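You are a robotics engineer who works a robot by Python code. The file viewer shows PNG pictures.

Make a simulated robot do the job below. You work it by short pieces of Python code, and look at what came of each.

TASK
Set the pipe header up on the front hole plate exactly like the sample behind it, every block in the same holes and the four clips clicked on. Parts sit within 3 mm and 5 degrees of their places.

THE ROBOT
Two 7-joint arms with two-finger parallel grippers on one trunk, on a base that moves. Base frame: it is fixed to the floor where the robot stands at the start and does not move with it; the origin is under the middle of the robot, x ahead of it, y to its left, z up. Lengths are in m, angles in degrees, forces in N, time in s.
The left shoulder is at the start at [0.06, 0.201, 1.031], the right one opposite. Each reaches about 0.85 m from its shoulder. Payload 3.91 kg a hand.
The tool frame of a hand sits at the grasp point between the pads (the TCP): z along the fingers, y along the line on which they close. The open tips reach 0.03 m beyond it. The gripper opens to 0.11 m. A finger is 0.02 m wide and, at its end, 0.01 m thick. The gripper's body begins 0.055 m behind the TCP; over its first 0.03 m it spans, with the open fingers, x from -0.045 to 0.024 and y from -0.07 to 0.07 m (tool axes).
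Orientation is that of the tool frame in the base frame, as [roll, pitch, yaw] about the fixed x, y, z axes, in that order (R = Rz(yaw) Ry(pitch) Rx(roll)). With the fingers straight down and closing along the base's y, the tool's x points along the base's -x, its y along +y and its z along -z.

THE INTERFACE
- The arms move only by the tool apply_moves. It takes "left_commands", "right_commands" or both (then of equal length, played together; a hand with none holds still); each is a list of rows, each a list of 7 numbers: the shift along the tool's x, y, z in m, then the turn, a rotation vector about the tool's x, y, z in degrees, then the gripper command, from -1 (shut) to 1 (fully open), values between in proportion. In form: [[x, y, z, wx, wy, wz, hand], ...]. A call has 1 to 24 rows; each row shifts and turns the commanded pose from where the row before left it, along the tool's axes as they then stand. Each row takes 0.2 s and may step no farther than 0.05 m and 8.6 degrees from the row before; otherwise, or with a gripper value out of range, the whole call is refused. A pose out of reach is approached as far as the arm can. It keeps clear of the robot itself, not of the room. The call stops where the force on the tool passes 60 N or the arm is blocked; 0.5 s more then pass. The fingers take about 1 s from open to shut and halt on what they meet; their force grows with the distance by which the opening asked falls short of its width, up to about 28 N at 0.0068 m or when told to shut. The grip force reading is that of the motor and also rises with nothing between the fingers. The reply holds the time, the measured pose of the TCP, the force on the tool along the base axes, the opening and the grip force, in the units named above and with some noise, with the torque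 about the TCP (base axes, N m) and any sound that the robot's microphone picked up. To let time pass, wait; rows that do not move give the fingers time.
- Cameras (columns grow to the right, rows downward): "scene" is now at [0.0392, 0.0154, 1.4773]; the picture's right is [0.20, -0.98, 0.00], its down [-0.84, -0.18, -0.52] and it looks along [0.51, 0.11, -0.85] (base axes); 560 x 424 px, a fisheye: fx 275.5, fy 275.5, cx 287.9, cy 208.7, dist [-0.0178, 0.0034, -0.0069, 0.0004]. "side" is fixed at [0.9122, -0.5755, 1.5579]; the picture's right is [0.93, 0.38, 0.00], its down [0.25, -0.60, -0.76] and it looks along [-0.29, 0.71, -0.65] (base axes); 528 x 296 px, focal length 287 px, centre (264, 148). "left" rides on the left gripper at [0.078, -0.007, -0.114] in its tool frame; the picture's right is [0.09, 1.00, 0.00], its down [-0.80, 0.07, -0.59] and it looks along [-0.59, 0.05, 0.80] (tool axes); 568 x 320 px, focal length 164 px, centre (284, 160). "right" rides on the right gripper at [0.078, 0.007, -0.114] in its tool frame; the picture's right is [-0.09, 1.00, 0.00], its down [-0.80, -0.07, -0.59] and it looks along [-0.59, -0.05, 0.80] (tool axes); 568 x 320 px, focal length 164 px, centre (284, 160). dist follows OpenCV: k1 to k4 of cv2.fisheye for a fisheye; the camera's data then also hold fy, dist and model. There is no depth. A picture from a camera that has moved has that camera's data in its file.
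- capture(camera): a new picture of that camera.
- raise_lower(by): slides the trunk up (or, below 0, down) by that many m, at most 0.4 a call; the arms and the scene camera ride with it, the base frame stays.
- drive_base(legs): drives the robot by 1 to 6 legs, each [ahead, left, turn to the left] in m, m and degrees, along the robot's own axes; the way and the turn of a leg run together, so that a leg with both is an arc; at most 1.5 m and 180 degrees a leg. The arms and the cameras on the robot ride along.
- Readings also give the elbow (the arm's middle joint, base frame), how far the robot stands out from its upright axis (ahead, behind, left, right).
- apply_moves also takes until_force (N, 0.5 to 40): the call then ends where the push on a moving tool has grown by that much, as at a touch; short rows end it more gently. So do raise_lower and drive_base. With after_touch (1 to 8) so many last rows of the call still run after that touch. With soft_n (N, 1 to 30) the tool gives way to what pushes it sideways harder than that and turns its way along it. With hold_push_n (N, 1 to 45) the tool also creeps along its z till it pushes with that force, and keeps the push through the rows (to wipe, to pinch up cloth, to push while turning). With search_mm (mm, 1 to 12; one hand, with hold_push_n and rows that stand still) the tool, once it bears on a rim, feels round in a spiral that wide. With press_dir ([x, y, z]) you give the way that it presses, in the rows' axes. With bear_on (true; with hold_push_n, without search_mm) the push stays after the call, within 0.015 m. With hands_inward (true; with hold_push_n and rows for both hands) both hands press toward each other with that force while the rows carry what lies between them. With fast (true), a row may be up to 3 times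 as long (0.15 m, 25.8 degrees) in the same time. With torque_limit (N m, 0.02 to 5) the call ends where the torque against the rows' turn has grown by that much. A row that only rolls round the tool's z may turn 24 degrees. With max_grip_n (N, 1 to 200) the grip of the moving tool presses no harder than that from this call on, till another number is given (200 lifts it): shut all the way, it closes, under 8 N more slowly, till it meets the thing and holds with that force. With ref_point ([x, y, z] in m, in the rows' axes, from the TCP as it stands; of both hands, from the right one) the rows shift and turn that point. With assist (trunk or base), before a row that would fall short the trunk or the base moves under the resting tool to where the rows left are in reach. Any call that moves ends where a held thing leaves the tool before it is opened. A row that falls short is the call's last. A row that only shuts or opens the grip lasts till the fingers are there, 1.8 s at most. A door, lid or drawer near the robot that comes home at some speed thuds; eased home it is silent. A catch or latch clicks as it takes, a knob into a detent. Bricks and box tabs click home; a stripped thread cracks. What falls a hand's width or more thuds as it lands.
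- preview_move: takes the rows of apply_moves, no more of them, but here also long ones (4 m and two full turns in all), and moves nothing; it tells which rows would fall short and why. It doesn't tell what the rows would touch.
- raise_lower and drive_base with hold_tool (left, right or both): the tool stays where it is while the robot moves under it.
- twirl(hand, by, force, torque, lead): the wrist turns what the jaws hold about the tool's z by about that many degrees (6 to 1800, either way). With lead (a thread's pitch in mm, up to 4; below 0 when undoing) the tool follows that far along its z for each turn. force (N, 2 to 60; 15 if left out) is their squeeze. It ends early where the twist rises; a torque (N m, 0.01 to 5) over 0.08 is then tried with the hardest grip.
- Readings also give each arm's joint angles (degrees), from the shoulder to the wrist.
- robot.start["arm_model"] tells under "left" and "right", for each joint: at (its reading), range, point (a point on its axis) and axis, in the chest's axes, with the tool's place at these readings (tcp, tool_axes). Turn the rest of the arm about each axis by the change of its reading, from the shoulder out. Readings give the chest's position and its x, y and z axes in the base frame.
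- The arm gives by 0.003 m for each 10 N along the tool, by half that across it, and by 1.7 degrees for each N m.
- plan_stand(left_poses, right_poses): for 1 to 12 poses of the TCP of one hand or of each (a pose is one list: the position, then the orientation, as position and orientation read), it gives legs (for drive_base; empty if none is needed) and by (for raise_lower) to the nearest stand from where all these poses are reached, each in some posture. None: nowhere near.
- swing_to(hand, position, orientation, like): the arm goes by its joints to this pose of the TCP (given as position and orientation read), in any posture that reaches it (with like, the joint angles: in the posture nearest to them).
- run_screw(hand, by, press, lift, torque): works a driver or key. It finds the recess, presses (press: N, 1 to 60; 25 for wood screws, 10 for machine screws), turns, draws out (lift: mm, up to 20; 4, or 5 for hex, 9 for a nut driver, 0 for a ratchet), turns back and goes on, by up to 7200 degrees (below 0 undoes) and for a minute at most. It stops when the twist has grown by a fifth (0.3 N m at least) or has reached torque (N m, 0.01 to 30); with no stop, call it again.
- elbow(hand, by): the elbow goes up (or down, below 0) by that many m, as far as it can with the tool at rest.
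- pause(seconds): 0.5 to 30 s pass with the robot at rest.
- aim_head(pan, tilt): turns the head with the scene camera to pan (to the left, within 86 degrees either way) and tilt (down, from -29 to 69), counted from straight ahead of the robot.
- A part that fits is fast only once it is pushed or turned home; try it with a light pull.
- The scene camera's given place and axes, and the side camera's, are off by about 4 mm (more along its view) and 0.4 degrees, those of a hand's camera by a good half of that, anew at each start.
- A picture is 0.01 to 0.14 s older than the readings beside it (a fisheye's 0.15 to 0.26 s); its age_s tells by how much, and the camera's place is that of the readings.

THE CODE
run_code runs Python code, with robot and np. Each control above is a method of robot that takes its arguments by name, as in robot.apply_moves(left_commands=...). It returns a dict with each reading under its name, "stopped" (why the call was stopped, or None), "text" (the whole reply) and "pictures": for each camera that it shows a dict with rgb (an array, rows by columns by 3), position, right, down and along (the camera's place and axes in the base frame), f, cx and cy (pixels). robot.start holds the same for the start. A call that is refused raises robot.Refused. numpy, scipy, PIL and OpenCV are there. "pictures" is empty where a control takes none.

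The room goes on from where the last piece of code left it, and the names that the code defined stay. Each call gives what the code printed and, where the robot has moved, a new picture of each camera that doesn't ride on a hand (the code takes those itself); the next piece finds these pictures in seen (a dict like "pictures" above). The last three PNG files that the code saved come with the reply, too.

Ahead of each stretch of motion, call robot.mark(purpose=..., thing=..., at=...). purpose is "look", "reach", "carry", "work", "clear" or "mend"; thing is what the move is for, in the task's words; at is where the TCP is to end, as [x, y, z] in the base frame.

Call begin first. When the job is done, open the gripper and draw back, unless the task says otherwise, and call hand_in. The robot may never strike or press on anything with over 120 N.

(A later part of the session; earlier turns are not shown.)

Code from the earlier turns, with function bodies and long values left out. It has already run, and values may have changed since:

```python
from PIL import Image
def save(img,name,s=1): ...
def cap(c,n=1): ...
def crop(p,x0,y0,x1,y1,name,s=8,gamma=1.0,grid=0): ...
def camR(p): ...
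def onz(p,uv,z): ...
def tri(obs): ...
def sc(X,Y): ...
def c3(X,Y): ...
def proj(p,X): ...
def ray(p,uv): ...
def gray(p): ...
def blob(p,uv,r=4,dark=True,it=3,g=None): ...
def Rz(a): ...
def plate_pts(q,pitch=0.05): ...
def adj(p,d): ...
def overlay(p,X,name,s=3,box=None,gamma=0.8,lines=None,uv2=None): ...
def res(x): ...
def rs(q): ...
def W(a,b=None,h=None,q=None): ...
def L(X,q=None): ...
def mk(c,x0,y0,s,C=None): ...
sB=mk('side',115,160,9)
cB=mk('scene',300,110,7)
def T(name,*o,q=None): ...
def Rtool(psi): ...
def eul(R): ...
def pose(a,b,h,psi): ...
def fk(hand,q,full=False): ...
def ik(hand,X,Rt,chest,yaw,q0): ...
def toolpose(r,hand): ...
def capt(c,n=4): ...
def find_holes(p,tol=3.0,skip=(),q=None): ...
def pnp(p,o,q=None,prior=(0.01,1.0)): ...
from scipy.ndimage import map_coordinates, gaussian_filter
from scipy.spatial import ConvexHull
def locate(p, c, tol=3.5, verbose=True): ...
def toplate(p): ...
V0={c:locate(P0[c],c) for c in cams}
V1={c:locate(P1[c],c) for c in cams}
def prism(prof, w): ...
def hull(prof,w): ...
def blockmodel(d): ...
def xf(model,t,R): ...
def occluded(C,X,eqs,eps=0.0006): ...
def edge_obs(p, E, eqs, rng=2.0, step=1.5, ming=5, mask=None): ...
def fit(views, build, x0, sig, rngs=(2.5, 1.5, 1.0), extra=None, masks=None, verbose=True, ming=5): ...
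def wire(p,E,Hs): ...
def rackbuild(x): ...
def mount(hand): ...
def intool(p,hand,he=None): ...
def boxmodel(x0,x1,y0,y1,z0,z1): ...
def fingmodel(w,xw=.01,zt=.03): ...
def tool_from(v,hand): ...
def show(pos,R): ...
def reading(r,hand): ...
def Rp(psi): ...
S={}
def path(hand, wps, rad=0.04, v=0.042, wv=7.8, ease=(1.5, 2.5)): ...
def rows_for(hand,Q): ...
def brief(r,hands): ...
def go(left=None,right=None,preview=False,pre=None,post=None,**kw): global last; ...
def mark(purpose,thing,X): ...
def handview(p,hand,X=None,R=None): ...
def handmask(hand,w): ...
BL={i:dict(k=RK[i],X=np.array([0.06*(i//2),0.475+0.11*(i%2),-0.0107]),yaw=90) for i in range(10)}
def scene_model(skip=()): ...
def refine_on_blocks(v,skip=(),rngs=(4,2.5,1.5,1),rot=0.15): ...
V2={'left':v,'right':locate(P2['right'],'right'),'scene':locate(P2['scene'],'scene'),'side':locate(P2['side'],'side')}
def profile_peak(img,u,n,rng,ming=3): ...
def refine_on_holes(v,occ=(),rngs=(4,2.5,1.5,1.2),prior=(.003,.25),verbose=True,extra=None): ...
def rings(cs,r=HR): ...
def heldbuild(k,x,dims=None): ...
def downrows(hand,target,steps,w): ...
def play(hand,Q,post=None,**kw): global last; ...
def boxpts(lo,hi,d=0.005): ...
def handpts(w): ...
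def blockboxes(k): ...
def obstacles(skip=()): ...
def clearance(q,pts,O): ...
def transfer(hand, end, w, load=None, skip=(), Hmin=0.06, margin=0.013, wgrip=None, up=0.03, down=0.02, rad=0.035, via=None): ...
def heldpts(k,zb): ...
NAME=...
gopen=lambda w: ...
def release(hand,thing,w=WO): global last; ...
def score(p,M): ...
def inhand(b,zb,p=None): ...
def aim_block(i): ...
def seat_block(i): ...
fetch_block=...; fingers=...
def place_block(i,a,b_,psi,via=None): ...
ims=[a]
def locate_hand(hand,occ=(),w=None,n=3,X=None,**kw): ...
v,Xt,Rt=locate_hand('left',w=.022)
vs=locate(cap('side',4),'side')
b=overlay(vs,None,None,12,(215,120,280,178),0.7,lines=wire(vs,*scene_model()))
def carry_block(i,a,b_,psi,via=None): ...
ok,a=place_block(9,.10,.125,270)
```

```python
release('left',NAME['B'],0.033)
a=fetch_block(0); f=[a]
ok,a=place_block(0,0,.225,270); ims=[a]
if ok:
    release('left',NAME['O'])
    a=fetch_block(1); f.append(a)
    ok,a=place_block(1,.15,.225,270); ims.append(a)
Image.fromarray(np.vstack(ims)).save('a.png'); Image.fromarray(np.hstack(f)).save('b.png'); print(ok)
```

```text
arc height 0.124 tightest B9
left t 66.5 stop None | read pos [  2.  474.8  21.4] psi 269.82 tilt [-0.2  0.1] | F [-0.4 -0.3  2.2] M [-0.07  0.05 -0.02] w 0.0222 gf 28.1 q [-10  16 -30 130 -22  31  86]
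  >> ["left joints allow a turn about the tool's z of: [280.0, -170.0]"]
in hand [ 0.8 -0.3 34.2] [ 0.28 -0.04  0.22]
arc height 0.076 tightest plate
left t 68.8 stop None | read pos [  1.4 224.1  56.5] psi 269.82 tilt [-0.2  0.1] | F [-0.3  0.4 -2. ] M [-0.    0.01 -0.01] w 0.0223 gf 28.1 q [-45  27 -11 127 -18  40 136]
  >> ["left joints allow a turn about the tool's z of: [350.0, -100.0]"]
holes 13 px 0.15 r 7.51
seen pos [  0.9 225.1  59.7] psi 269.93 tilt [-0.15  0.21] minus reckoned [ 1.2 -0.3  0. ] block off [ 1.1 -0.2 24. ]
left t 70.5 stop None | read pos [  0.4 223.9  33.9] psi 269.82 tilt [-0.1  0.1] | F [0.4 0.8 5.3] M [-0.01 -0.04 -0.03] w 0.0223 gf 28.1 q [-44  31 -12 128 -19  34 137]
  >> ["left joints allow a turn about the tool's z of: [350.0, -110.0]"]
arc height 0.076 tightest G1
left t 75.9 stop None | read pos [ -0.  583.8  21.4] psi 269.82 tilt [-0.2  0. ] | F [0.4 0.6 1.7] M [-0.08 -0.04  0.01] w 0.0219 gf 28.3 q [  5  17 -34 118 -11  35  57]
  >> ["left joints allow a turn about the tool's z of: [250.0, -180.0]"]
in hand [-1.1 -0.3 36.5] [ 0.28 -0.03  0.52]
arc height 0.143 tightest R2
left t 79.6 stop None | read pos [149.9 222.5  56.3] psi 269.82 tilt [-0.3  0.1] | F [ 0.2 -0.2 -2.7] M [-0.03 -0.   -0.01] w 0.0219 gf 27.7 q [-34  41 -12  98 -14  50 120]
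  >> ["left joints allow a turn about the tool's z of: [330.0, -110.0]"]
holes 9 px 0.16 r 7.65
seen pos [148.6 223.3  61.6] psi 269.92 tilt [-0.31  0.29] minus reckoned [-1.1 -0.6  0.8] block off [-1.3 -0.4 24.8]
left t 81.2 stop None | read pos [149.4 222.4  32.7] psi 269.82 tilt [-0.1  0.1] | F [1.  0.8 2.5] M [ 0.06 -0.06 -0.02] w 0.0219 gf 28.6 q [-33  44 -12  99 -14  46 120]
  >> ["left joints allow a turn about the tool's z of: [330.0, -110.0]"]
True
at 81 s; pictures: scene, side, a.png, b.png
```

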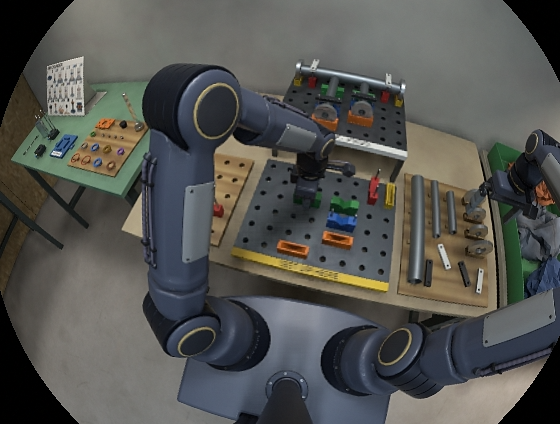

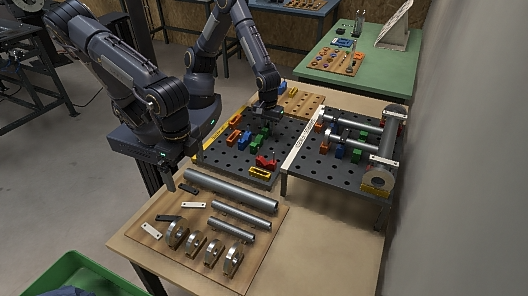

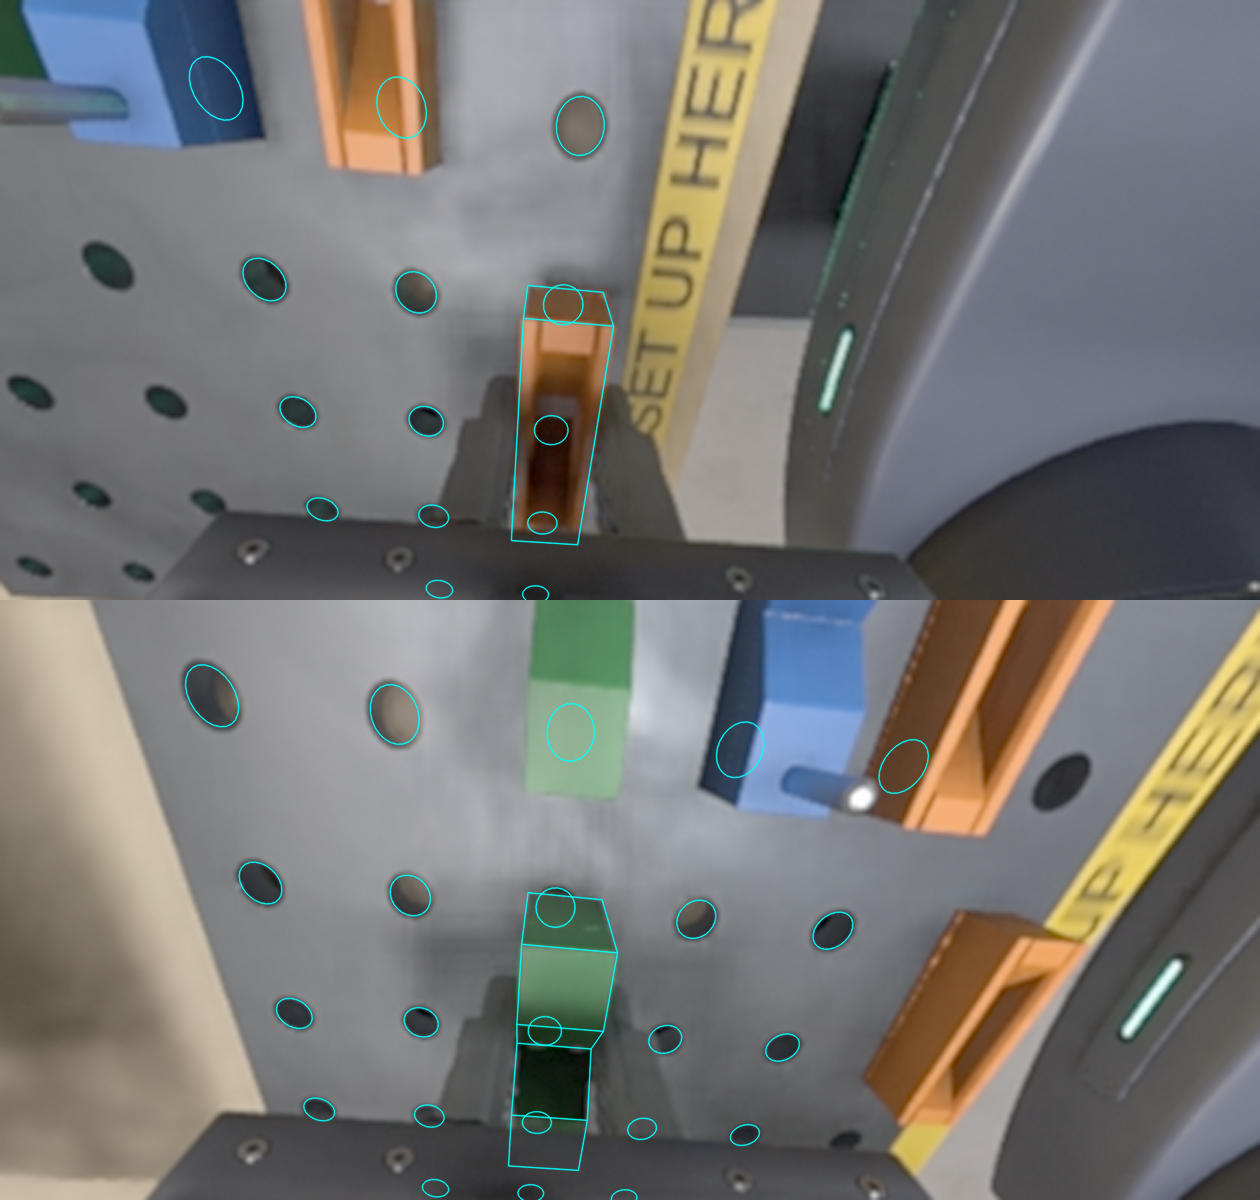

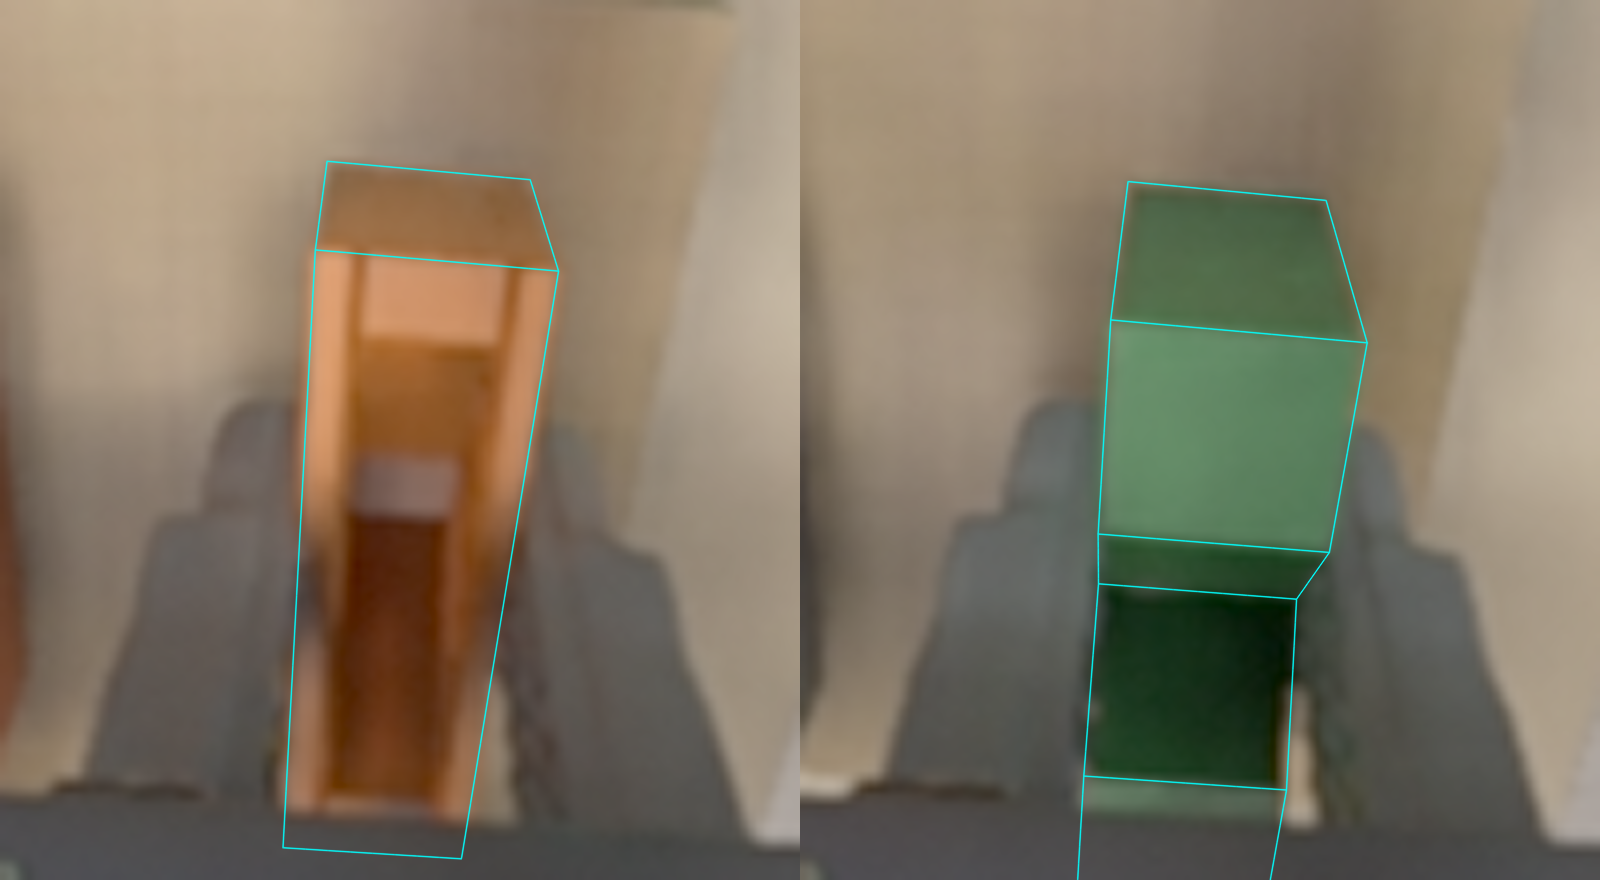

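```python
release('left',NAME['G'])
a=fetch_block(2); f=[a]
ok,a=place_block(2,.225,.30,180); ims=[a]
if ok:
    release('left',NAME['R'])
    a=fetch_block(3); f.append(a)
    ok,a=place_block(3,.05,.225,270); ims.append(a)
Image.fromarray(np.vstack(ims)).save('a.png'); Image.fromarray(np.hstack(f)).save('b.png'); print(ok)
```

```text
arc height 0.119 tightest R2
left t 86.4 stop None | read pos [ 59.3 476.2  21. ] psi 269.82 tilt [-0.3  0.1] | F [-0.3  1.5  2. ] M [ 0.19 -0.04  0.02] w 0.0218 gf 28.1 q [ -7  23 -25 119 -17  36  85]
  >> ["left joints allow a turn about the tool's z of: [290.0, -160.0]"]
in hand [ 0.9  0.  36.1] [0.33 0.12 0.09]
arc height 0.077 tightest plate
left t 90.0 stop None | read pos [227.  301.   56.7] psi 180.22 tilt [ 0.1 -0.1] | F [-0.5 -0.6 -1.7] M [-0.02  0.01  0.05] w 0.0218 gf 27.6 q [-12  44   1  85 -24  58  24]
  >> ["left joints allow a turn about the tool's z of: [220.0, -200.0]"]
holes 10 px 0.15 r 7.61
seen pos [226.3 301.1  60.1] psi 180.17 tilt [ 0.29 -0.22] minus reckoned [ 0.4  1.2 -0.4] block off [ 0.6  1.  23.6]
left t 91.6 stop None | read pos [226.6 299.9  32. ] psi 180.12 tilt [-0.  0.] | F [-0.1  0.4  2.7] M [ 0.05 -0.14  0.03] w 0.0218 gf 27.9 q [-11  46   1  86 -26  55  25]
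  >> ["left joints allow a turn about the tool's z of: [220.0, -200.0]"]
arc height 0.131 tightest R2
left t 97.9 stop None | read pos [ 60.4 584.1  20.8] psi 270.12 tilt [-0.2  0.1] | F [-0.6  0.4 -0.2] M [-0.05  0.01 -0.05] w 0.0219 gf 28.2 q [ 10  24 -24 109 -12  40  64]
  >> ["left joints allow a turn about the tool's z of: [270.0, -170.0]"]
in hand [-0.5 -0.3 36. ] [ 0.39 -0.05  0.42]
arc height 0.076 tightest plate
left t 100.8 stop None | read pos [ 49.4 223.1  55.2] psi 270.12 tilt [-0.2 -0. ] | F [ 0.4  0.8 -2.2] M [0. 0. 0.] w 0.0219 gf 27.9 q [-39  31 -10 118 -18  43 132]
  >> ["left joints allow a turn about the tool's z of: [350.0, -110.0]"]
holes 5 px 0.17 r 7.6
seen pos [ 49.4 223.8  59.9] psi 270.08 tilt [-0.28  0.14] minus reckoned [-0.3 -0.7 -0.5] block off [-0.5 -0.6 23.5]
left t 102.4 stop None | read pos [ 49.9 223.7  32. ] psi 270.12 tilt [-0.1  0.1] | F [0.1 1.9 3.8] M [-0.04 -0.04  0.02] w 0.0219 gf 28.0 q [-38  35 -11 119 -19  38 132]
  >> ["left joints allow a turn about the tool's z of: [350.0, -110.0]"]
True
at 102 s; pictures: scene, side, a.png, b.png
```

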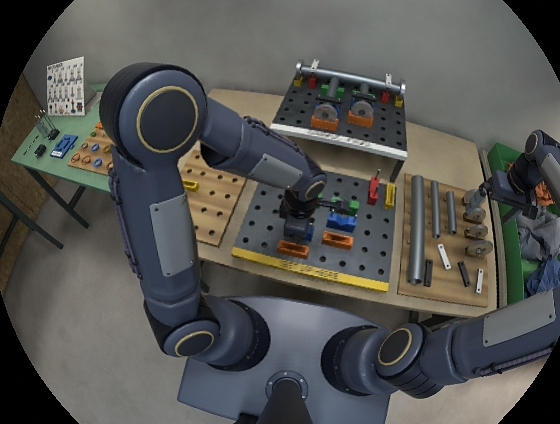

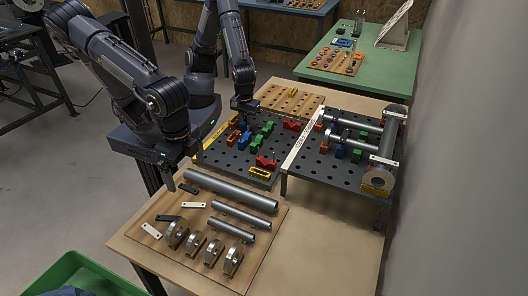

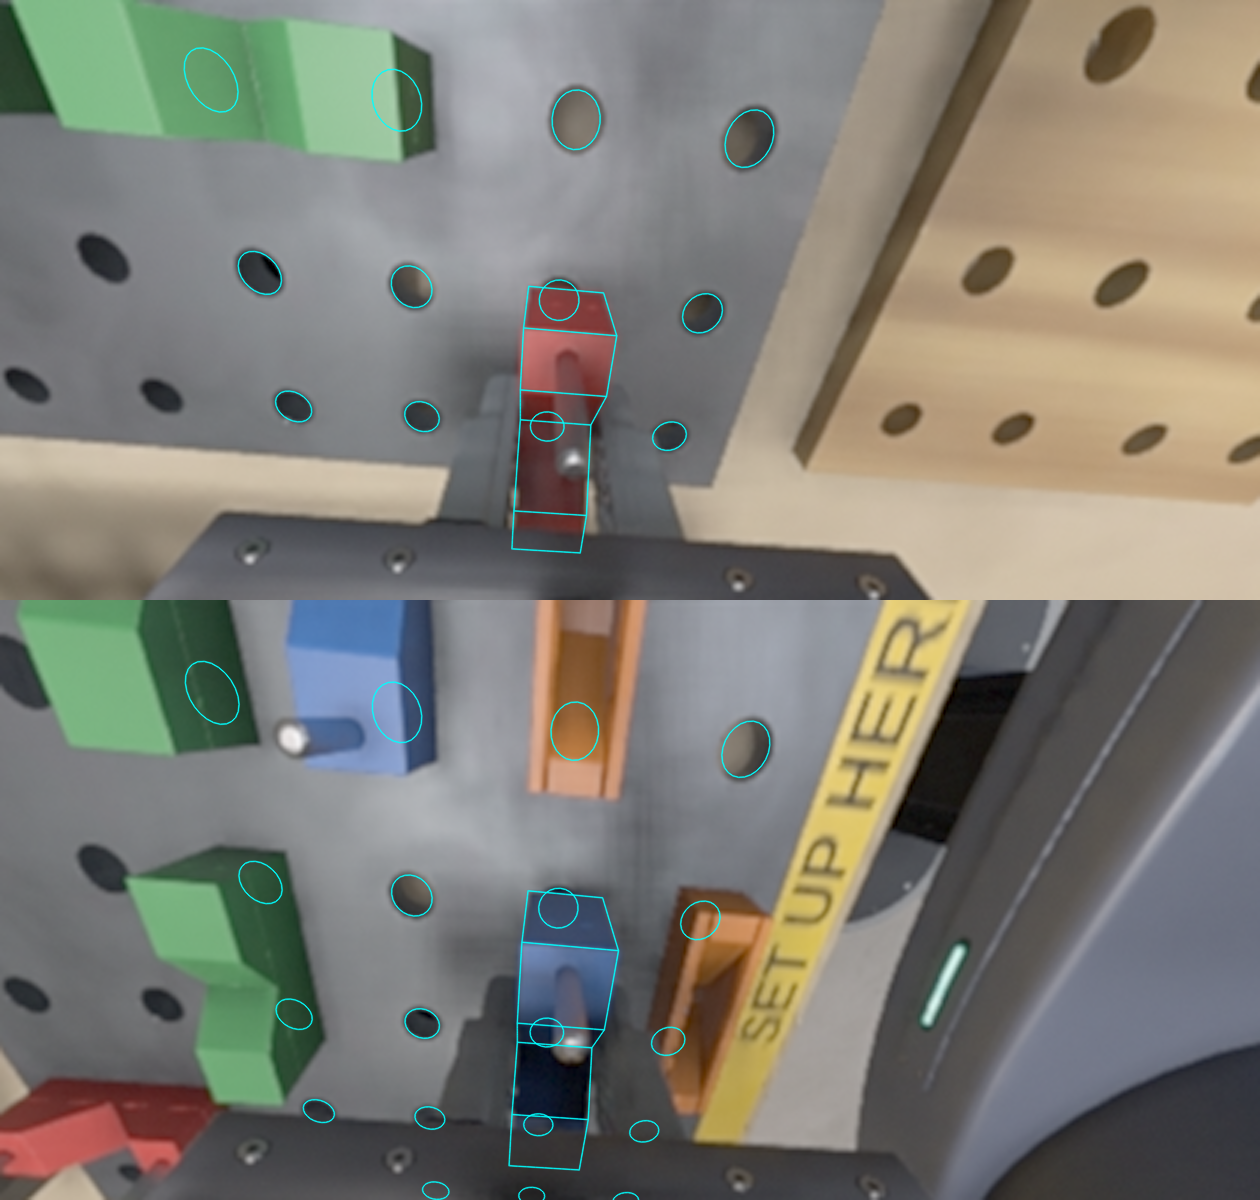

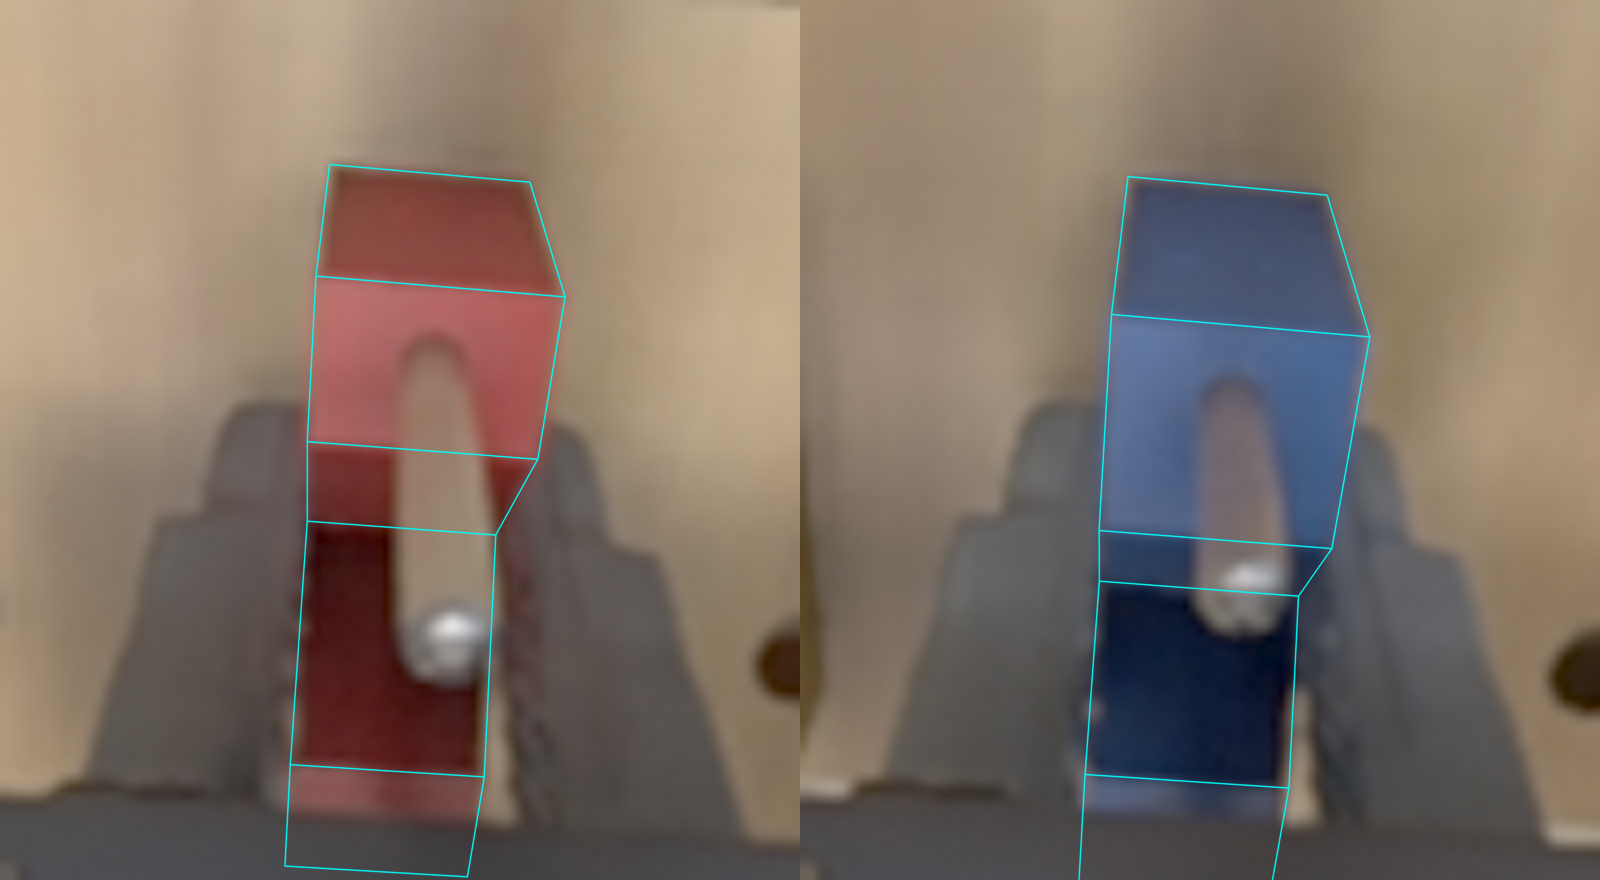

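```python
release('left',NAME['B'],0.034)
a=fetch_block(5); Image.fromarray(a).save('b.png')
ok,a=place_block(5,.225,.35,180); Image.fromarray(a).save('a.png'); print(ok)
```

```text
arc height 0.125 tightest B3
left t 107.8 stop None | read pos [120.1 584.6  20.7] psi 269.92 tilt [-0.1 -0.1] | F [ 1.7 -0.   1.1] M [-0.02 -0.04  0.02] w 0.0219 gf 27.9 q [  8  31 -24  98  -8  45  65]
  >> ["left joints allow a turn about the tool's z of: [270.0, -160.0]"]
in hand [ 0.7 -0.2 33.3] [ 0.32 -0.07  0.19]
arc height 0.075 tightest plate
left t 111.3 stop None | read pos [226.4 348.1  54.7] psi 179.82 tilt [-0.1 -0.2] | F [-0.7 -0.9 -1.5] M [-0.01  0.02  0.01] w 0.022 gf 27.8 q [ -8  42  -1  86 -23  57  17]
  >> ["left joints allow a turn about the tool's z of: [210.0, -210.0]"]
holes 10 px 0.17 r 7.56
seen pos [225.6 349.5  58.5] psi 179.85 tilt [ 0.19 -0.38] minus reckoned [ 0.4 -0.7 -0.3] block off [ 0.5 -0.9 23.7]
left t 113.0 stop None | read pos [226.6 350.3  33.4] psi 179.92 tilt [-0.2 -0.3] | F [-0.7 -1.3  6. ] M [ 0.06  0.06 -0.01] w 0.022 gf 27.8 q [ -7  44   0  87 -24  54  18]
  >> ["left joints allow a turn about the tool's z of: [210.0, -210.0]"]
True
at 113 s; pictures: scene, side, b.png, a.png
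```

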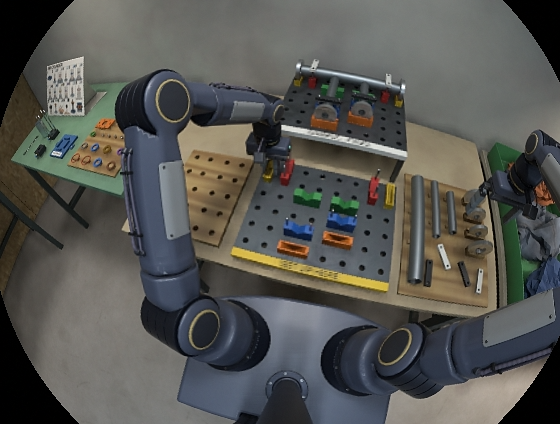

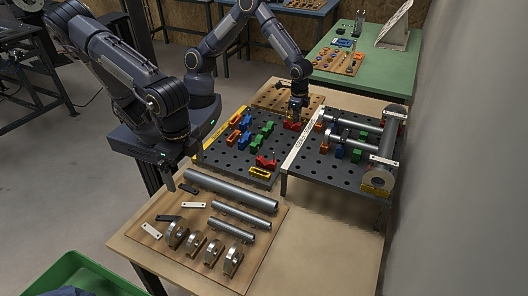

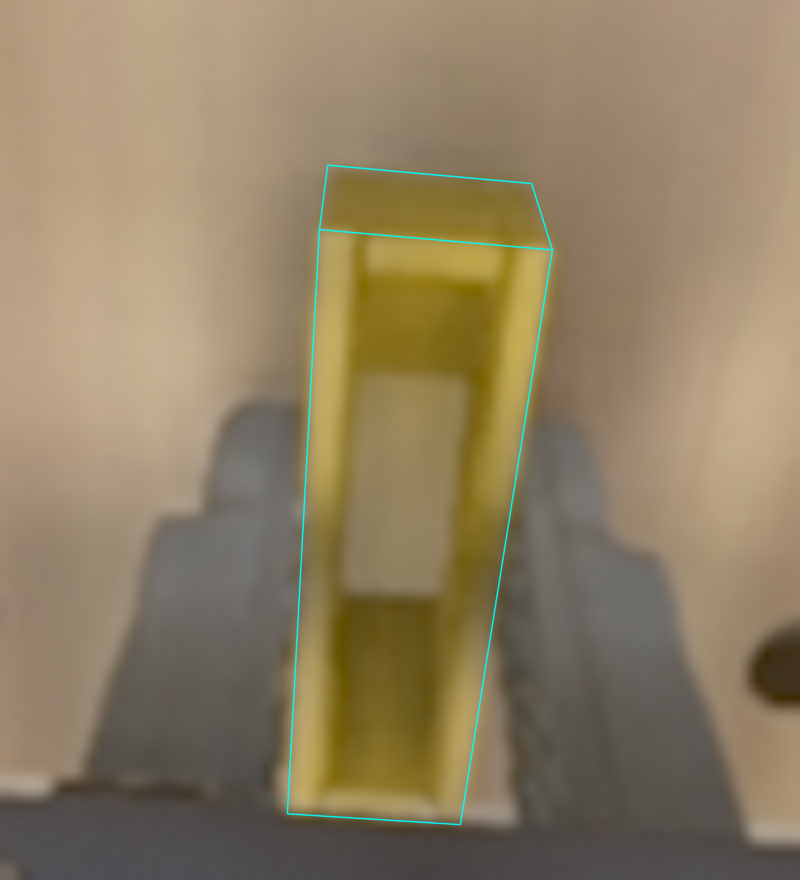

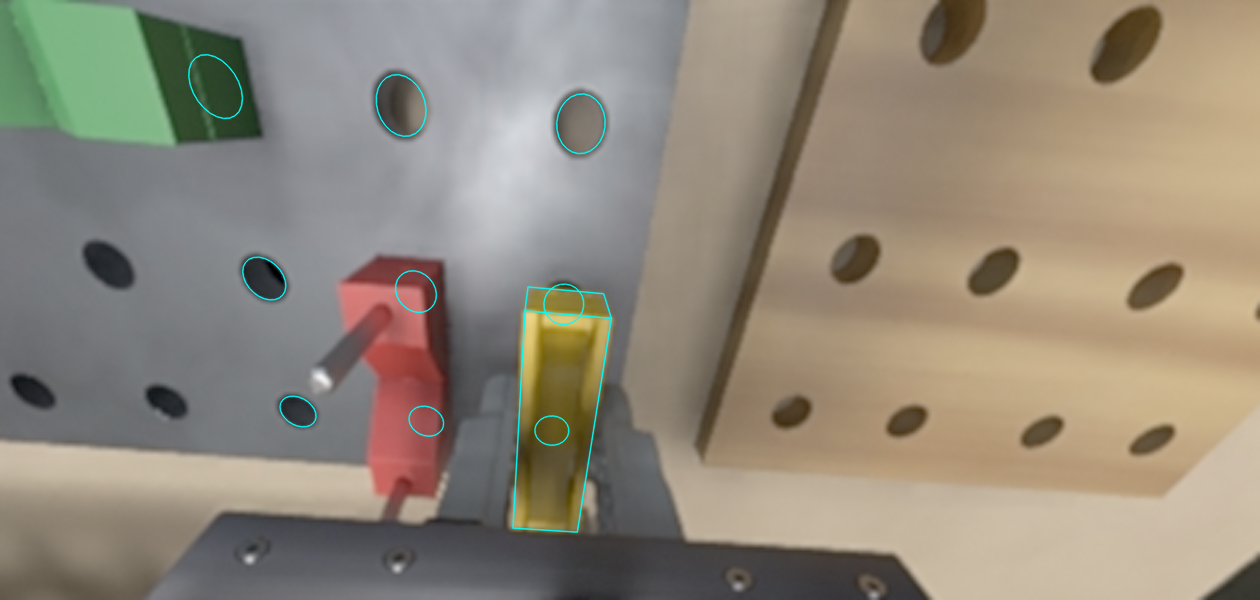

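```python
def cyl(r,Ln,N=48,bore=None):
    # along x, centred
    E=[]; th=np.arange(N)*2*np.pi/N; P_=lambda r,t,x:np.array([x,r*np.cos(t),r*np.sin(t)]); d=2*np.pi/N
    for t in th:
        E.append((P_(r,t,-Ln/2),P_(r,t,Ln/2),P_(1,t-d/2,0),P_(1,t+d/2,0)))
        for s in(-1,1):
            E.append((P_(r,t,s*Ln/2),P_(r,t+d,s*Ln/2),P_(1,t+d/2,0),np.array([s,0,0.])))
            if bore: E.append((P_(bore,t,s*Ln/2),P_(bore,t+d,s*Ln/2),np.array([s,0,0.]),np.array([s,0,0.])*1.0001))
    return E,[np.array([P_(r,t,s*Ln/2) for t in th[::2] for s in(-1,1)])]
def vis(f1,f2,n1,n2):
    c=n1@n2
    if 0.95<c<1.0: return f1*f2<0
    return max(f1,f2)>0.02
def edge_obs(p,E,eqs,rng=2.0,step=1.5,ming=5,mask=None):
    if '_img' not in p or p['_id']!=id(p['rgb']): p['_img']=gaussian_filter(p['rgb'],(0.5,0.5,0)); p['_id']=id(p['rgb'])
    img=p['_img']; C=p['position']; out=[]; H,Wd=img.shape[:2]; Rc=camR(p)
    for i,(a,b,n1,n2) in enumerate(E):
        m=(a+b)/2; v=(C-m)/np.linalg.norm(C-m)
        if not vis(v@n1,v@n2,n1,n2): continue
        if ((np.array([a,b])-C)@Rc)[:,2].min()<0.02: continue
        ua,ub=proj(p,[a,b]); ln=np.linalg.norm(ub-ua)
        if ln<0.3 or ln>900: continue
        short=np.linalg.norm(a-b)<0.0075
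        if ln<4 and not short: continue
        fr=np.array([.5]) if ln<4 else (np.array([.25,.75]) if short else np.linspace(1.5/ln,1-1.5/ln,min(40,max(1,int((ln-3)/step)+1))))
        X=a+fr[:,None]*(b-a)
        ok=~occluded(C,X,eqs); U=proj(p,X); t=(ub-ua)/ln; n=np.array([-t[1],t[0]])
        ok&=(U[:,0]>4)&(U[:,1]>4)&(U[:,0]<Wd-5)&(U[:,1]<H-5)
        for f,u in zip(fr[ok],U[ok]):
            if mask is not None and mask[int(u[1]),int(u[0])]: continue
            m_,g=profile_peak(img,u,n,rng,ming)
            if m_ is not None: out.append((i,f,m_,n,g))
    return out
def wire(p,E,Hs):
    eqs=[ConvexHull(h).equations for h in Hs+p.get('occ',[])]; out=[]
    for a,b,n1,n2 in E:
        v=p['position']-(a+b)/2; v=v/np.linalg.norm(v)
        if not vis(v@n1,v@n2,n1,n2): continue
        m=1 if np.linalg.norm(a-b)<.0075 else 12
        X=a+np.linspace(0,1,m+1)[:,None]*(b-a); ok=~occluded(p['position'],(X[1:]+X[:-1])/2,eqs)&(((X[1:]-p['position'])@camR(p))[:,2]>.02)
        out+=[X[k:k+2] for k in range(m) if ok[k]]
    return out
def join(*Ms): return [e for M in Ms for e in M[0]],[h for M in Ms for h in M[1]]
for Vx in(V0,V1,V2):
    for h in('left','right'): Vx[h]['mask']=handmask(h,.11)
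def pipes(x):
    return join(*[xf(cyl(x[6*i+4],x[6*i+5]),x[6*i:6*i+3],Rz(x[6*i+3])) for i in range(3)])
xp=[.160,-.096,-.004,0,.021,.332, .239,-.161,-.0105,0,.0135,.192, .239,-.219,-.0105,0,.0135,.142]
TV=[V0['side'],V0['scene'],V1['right'],V2['right'],V2['scene'],V0['right']]
xp=fit(TV,pipes,xp,[.003,.002,.002,.5,.001,.004]*3,rngs=(2.5,1.5,1.2)); print(np.round(xp.reshape(3,6)*[1000,1000,1000,1,1000,1000],1))
M=pipes(xp)
overlay(V0['side'],None,'a.png',11,(165,160,295,255),lines=wire(V0['side'],*M))
overlay(V2['right'],None,'b.png',6,(190,0,420,195),lines=wire(V2['right'],*M))
overlay(V2['scene'],None,'c.png',9,(395,165,505,310),lines=wire(V2['scene'],*M));
```

```text
edges 1802 median px 0.24
[[ 159.8  -95.9    0.1   -0.    20.8  335.4]
 [ 241.7 -160.4  -10.3    0.3   12.9  197.4]
 [ 240.3 -218.7   -9.9   -0.1   13.3  146.2]]
at 113 s; pictures: a.png, b.png, c.png
```

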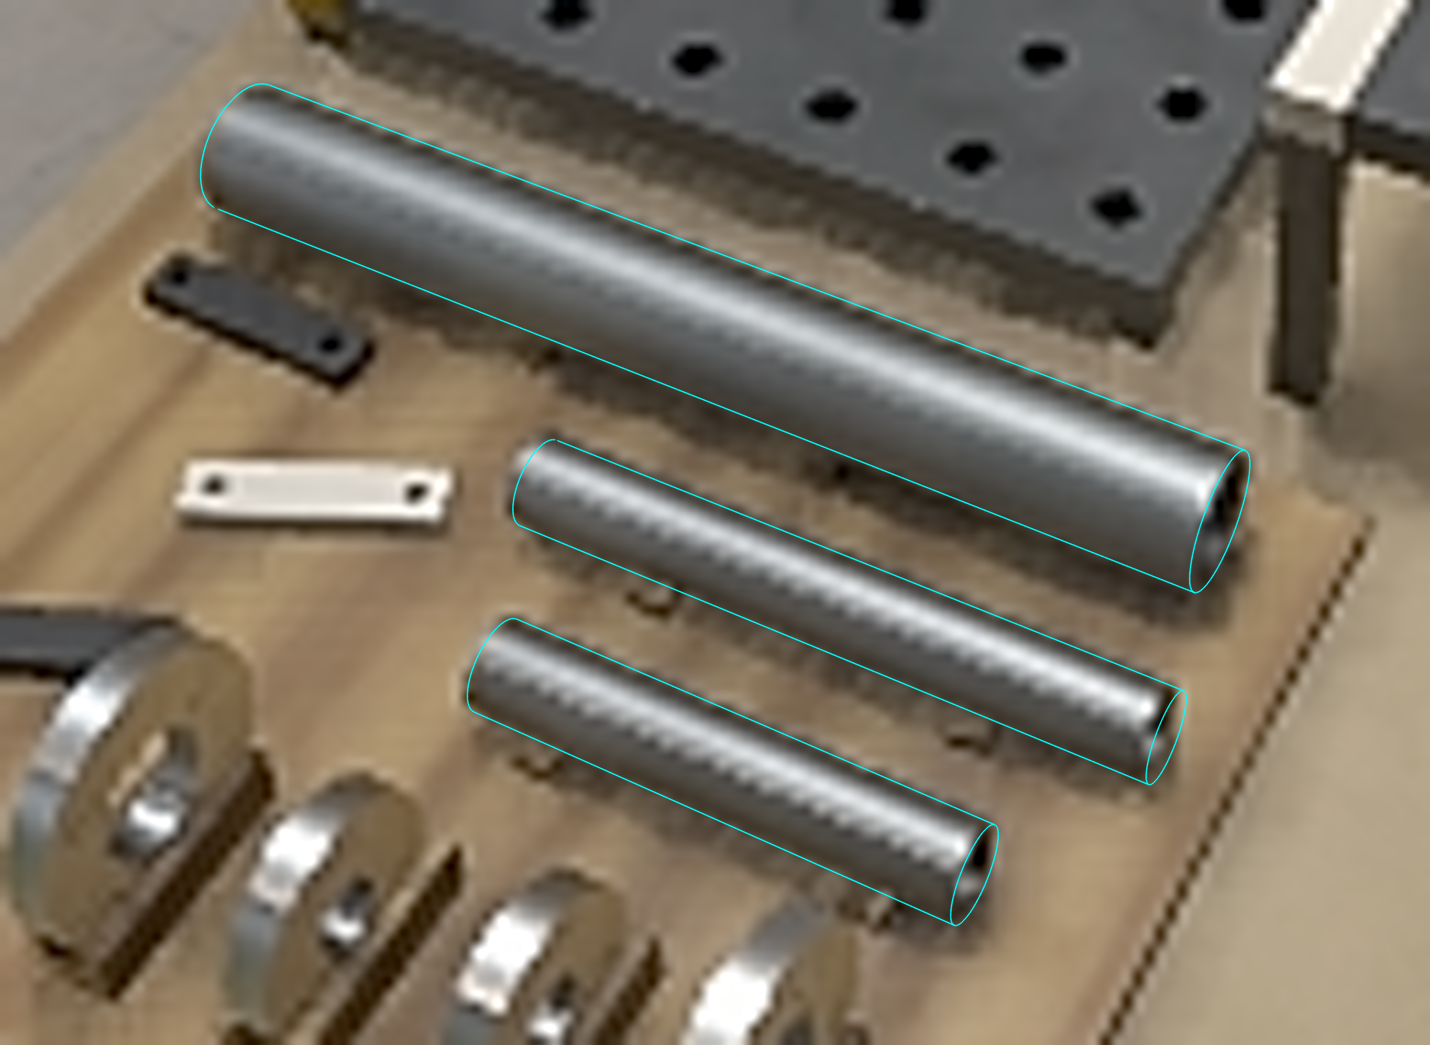

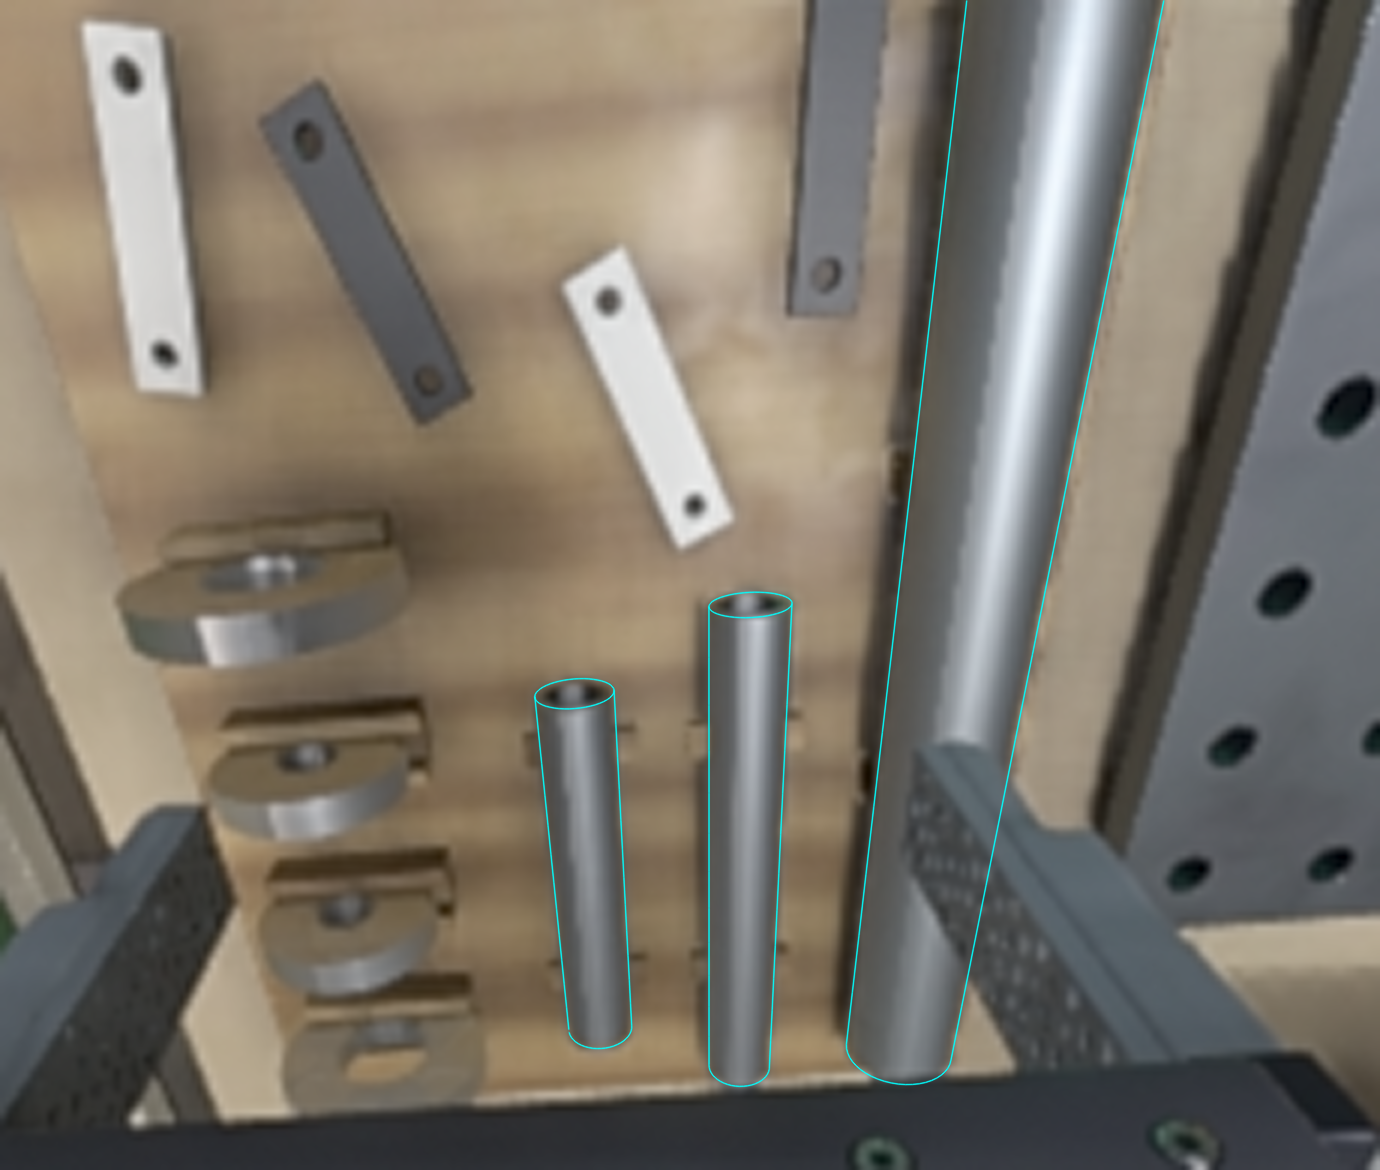

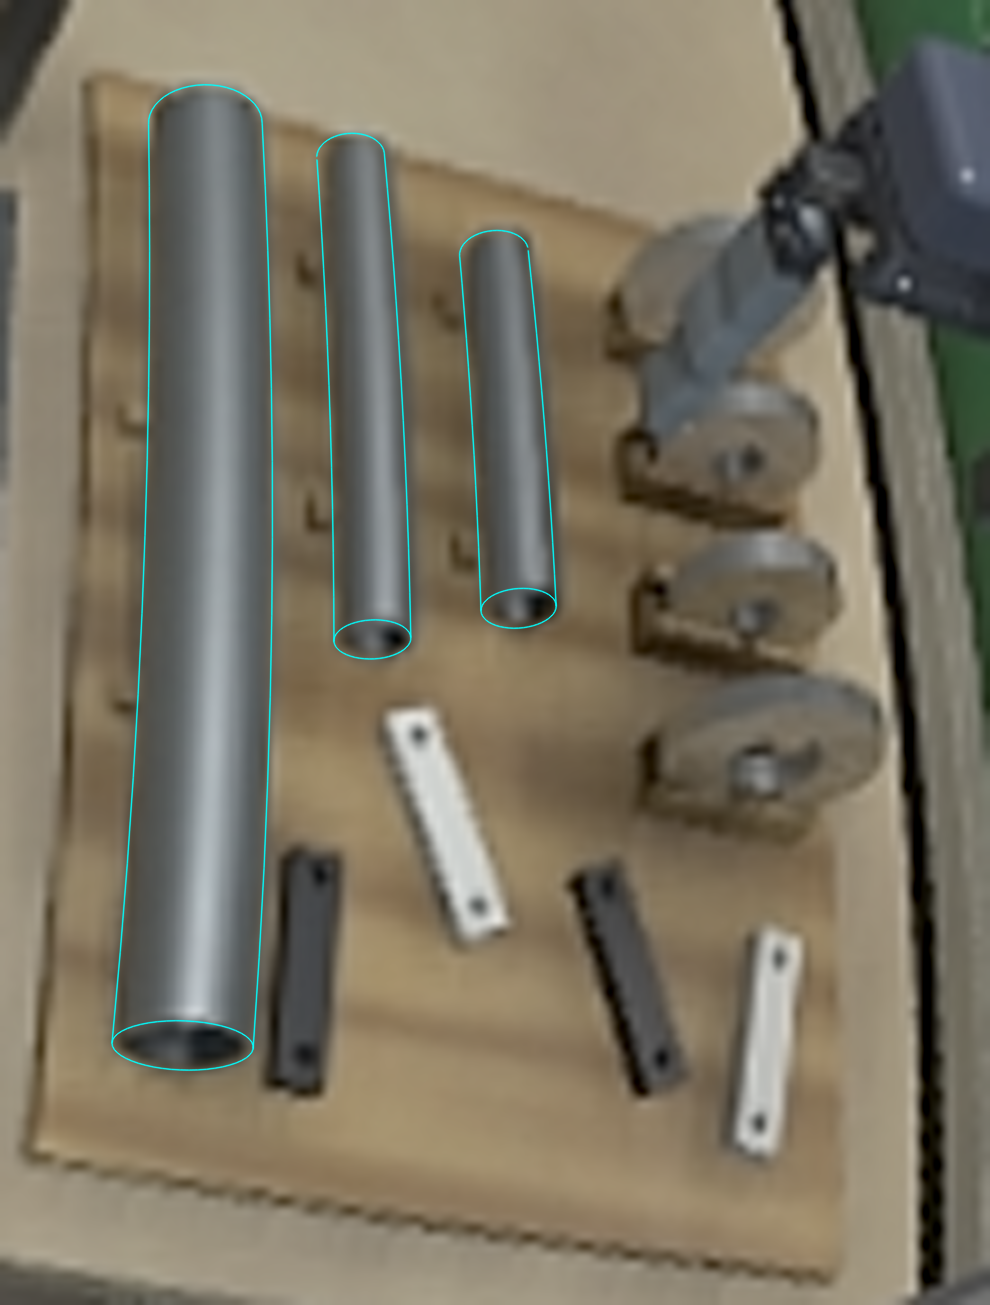

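```python
XP=xp.reshape(3,6)
T('f1 bore',sB(575,655),cB(774,620)); T('f2',sB(735,745),cB(774,510)); T('f3',sB(903,828),cB(772,408)); T('f4',sB(1082,885),cB(770,300))
def flanges(x):
    return join(*[xf(cyl(x[12+2*(i in(1,2))],x[13+2*(i in(1,2))],bore=(.0095 if i in(1,2) else .017)),x[3*i:3*i+3],np.eye(3)) for i in range(4)])
xfl=[.125,-.315,.021, .19,-.315,.011, .255,-.315,.011, .32,-.315,.021,.045,.012,.035,.012]
holders=[boxmodel(a-.012,a+.012,-.35,-.28,-.03,-.008)[1][0] for a in(.125,.19,.255,.32)]
FV=[V0['side'],V0['scene'],V1['right'],V2['right'],V1['scene']]
xfl=fit(FV,flanges,xfl,[.004]*12+[.002,.001,.002,.001],rngs=(3,2,1.5,1.2),extra=holders); print(np.round(xfl*1000,1))
M=flanges(xfl)
a=overlay(V0['side'],None,None,9,(160,208,250,285),lines=wire(V0['side'],*M))
b=overlay(V2['right'],None,None,7,(195,80,285,179),lines=wire(V2['right'],*M))
Image.fromarray(np.hstack([a,b])).save('a.png')
a=overlay(V1['right'],None,None,7,(5,100,130,195),lines=wire(V1['right'],*M)); Image.fromarray(a).save('b.png')
```

```text
f1 bore [ 120.2 -304.1    9.7] [[-1.2, 0.6], [-0.9, -0.8]]
f2 [ 182.1 -306.     6.4] [[-0.9, 0.6], [-0.6, -0.6]]
f3 [ 242.8 -306.3    5.8] [[-0.7, 0.5], [-0.5, -0.5]]
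f4 [ 302.6 -303.4   15.9] [[-0.7, 0.5], [-0.5, -0.5]]
edges 942 median px 0.33
[ 124.8 -313.7   23.5  190.8 -309.4    8.8  254.5 -312.1    6.8  315.3 -310.7   20.    44.2   13.7   34.2    9.8]
at 113 s; pictures: a.png, b.png
```

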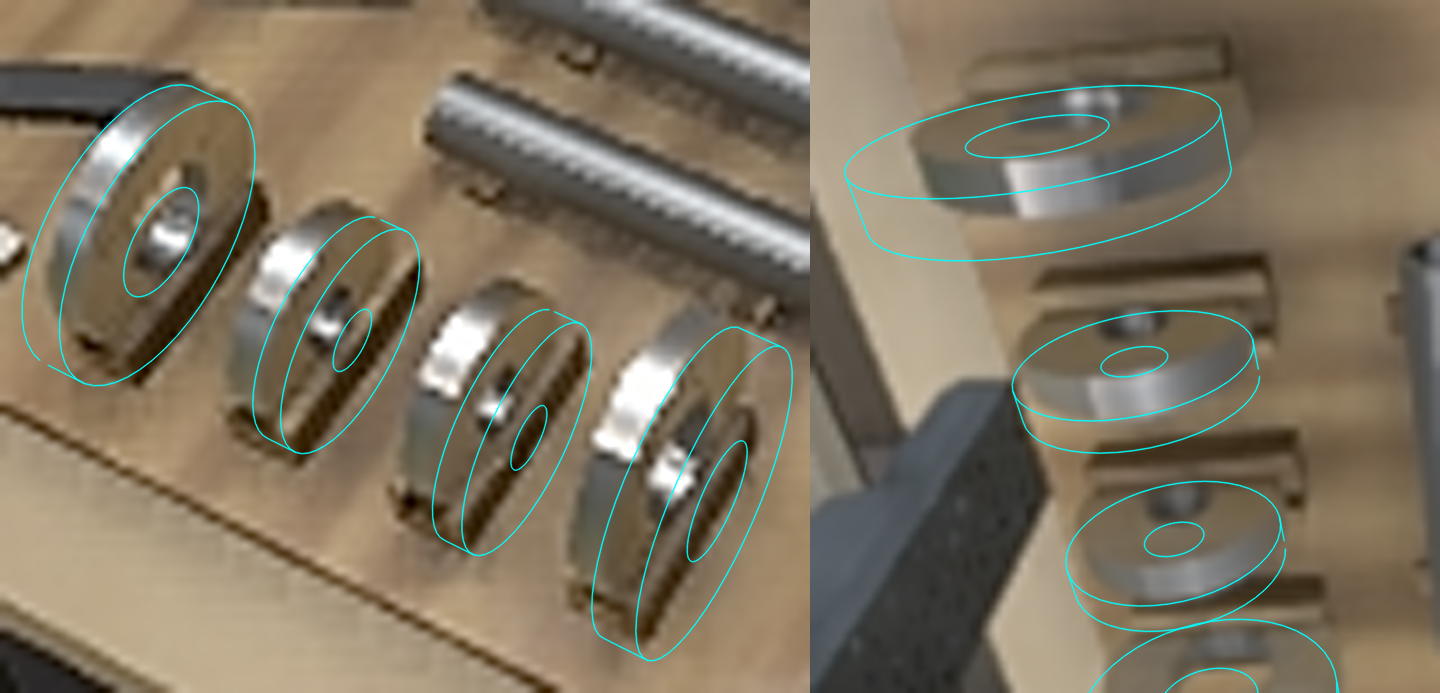

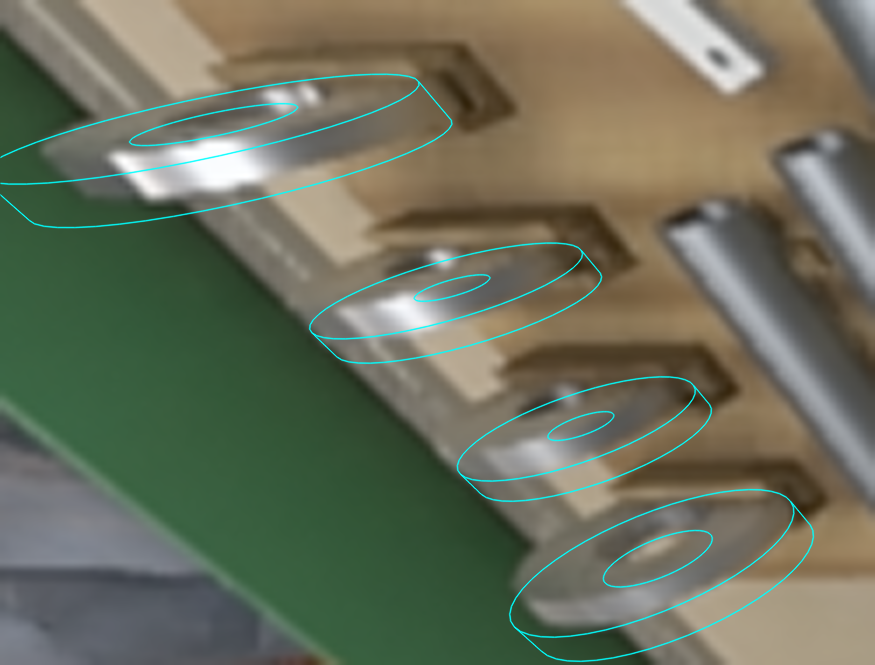

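```python
xfl=[.120,-.305,.017, .18,-.305,.009, .24,-.305,.009, .30,-.305,.017,.0415,.010,.0325,.010]
holders=[boxmodel(a-.012,a+.012,-.34,-.27,-.03,-.010)[1][0] for a in(.12,.18,.24,.30)]
xfl=fit(FV,flanges,xfl,[.003]*12+[.002,.001,.002,.001],rngs=(2.5,2,1.5,1.2),extra=holders); print(np.round(xfl*1000,1))
M=flanges(xfl)
a=overlay(V0['side'],None,None,9,(160,208,250,285),lines=wire(V0['side'],*M))
b=overlay(V2['right'],None,None,7,(195,80,285,179),lines=wire(V2['right'],*M))
Image.fromarray(np.hstack([a,b])).save('a.png')
a=overlay(V1['right'],None,None,7,(5,100,130,195),lines=wire(V1['right'],*M))
b=overlay(V0['scene'],None,None,9,(385,138,435,212),lines=wire(V0['scene'],*M))[:665]
Image.fromarray(np.hstack([a,b])).save('b.png')
```

```text
edges 1627 median px 0.19
[ 120.  -303.5   19.2  180.3 -307.    10.8  240.3 -307.    11.   300.2 -303.9   19.2   40.1   11.9   32.2   11.8]
at 113 s; pictures: a.png, b.png
```

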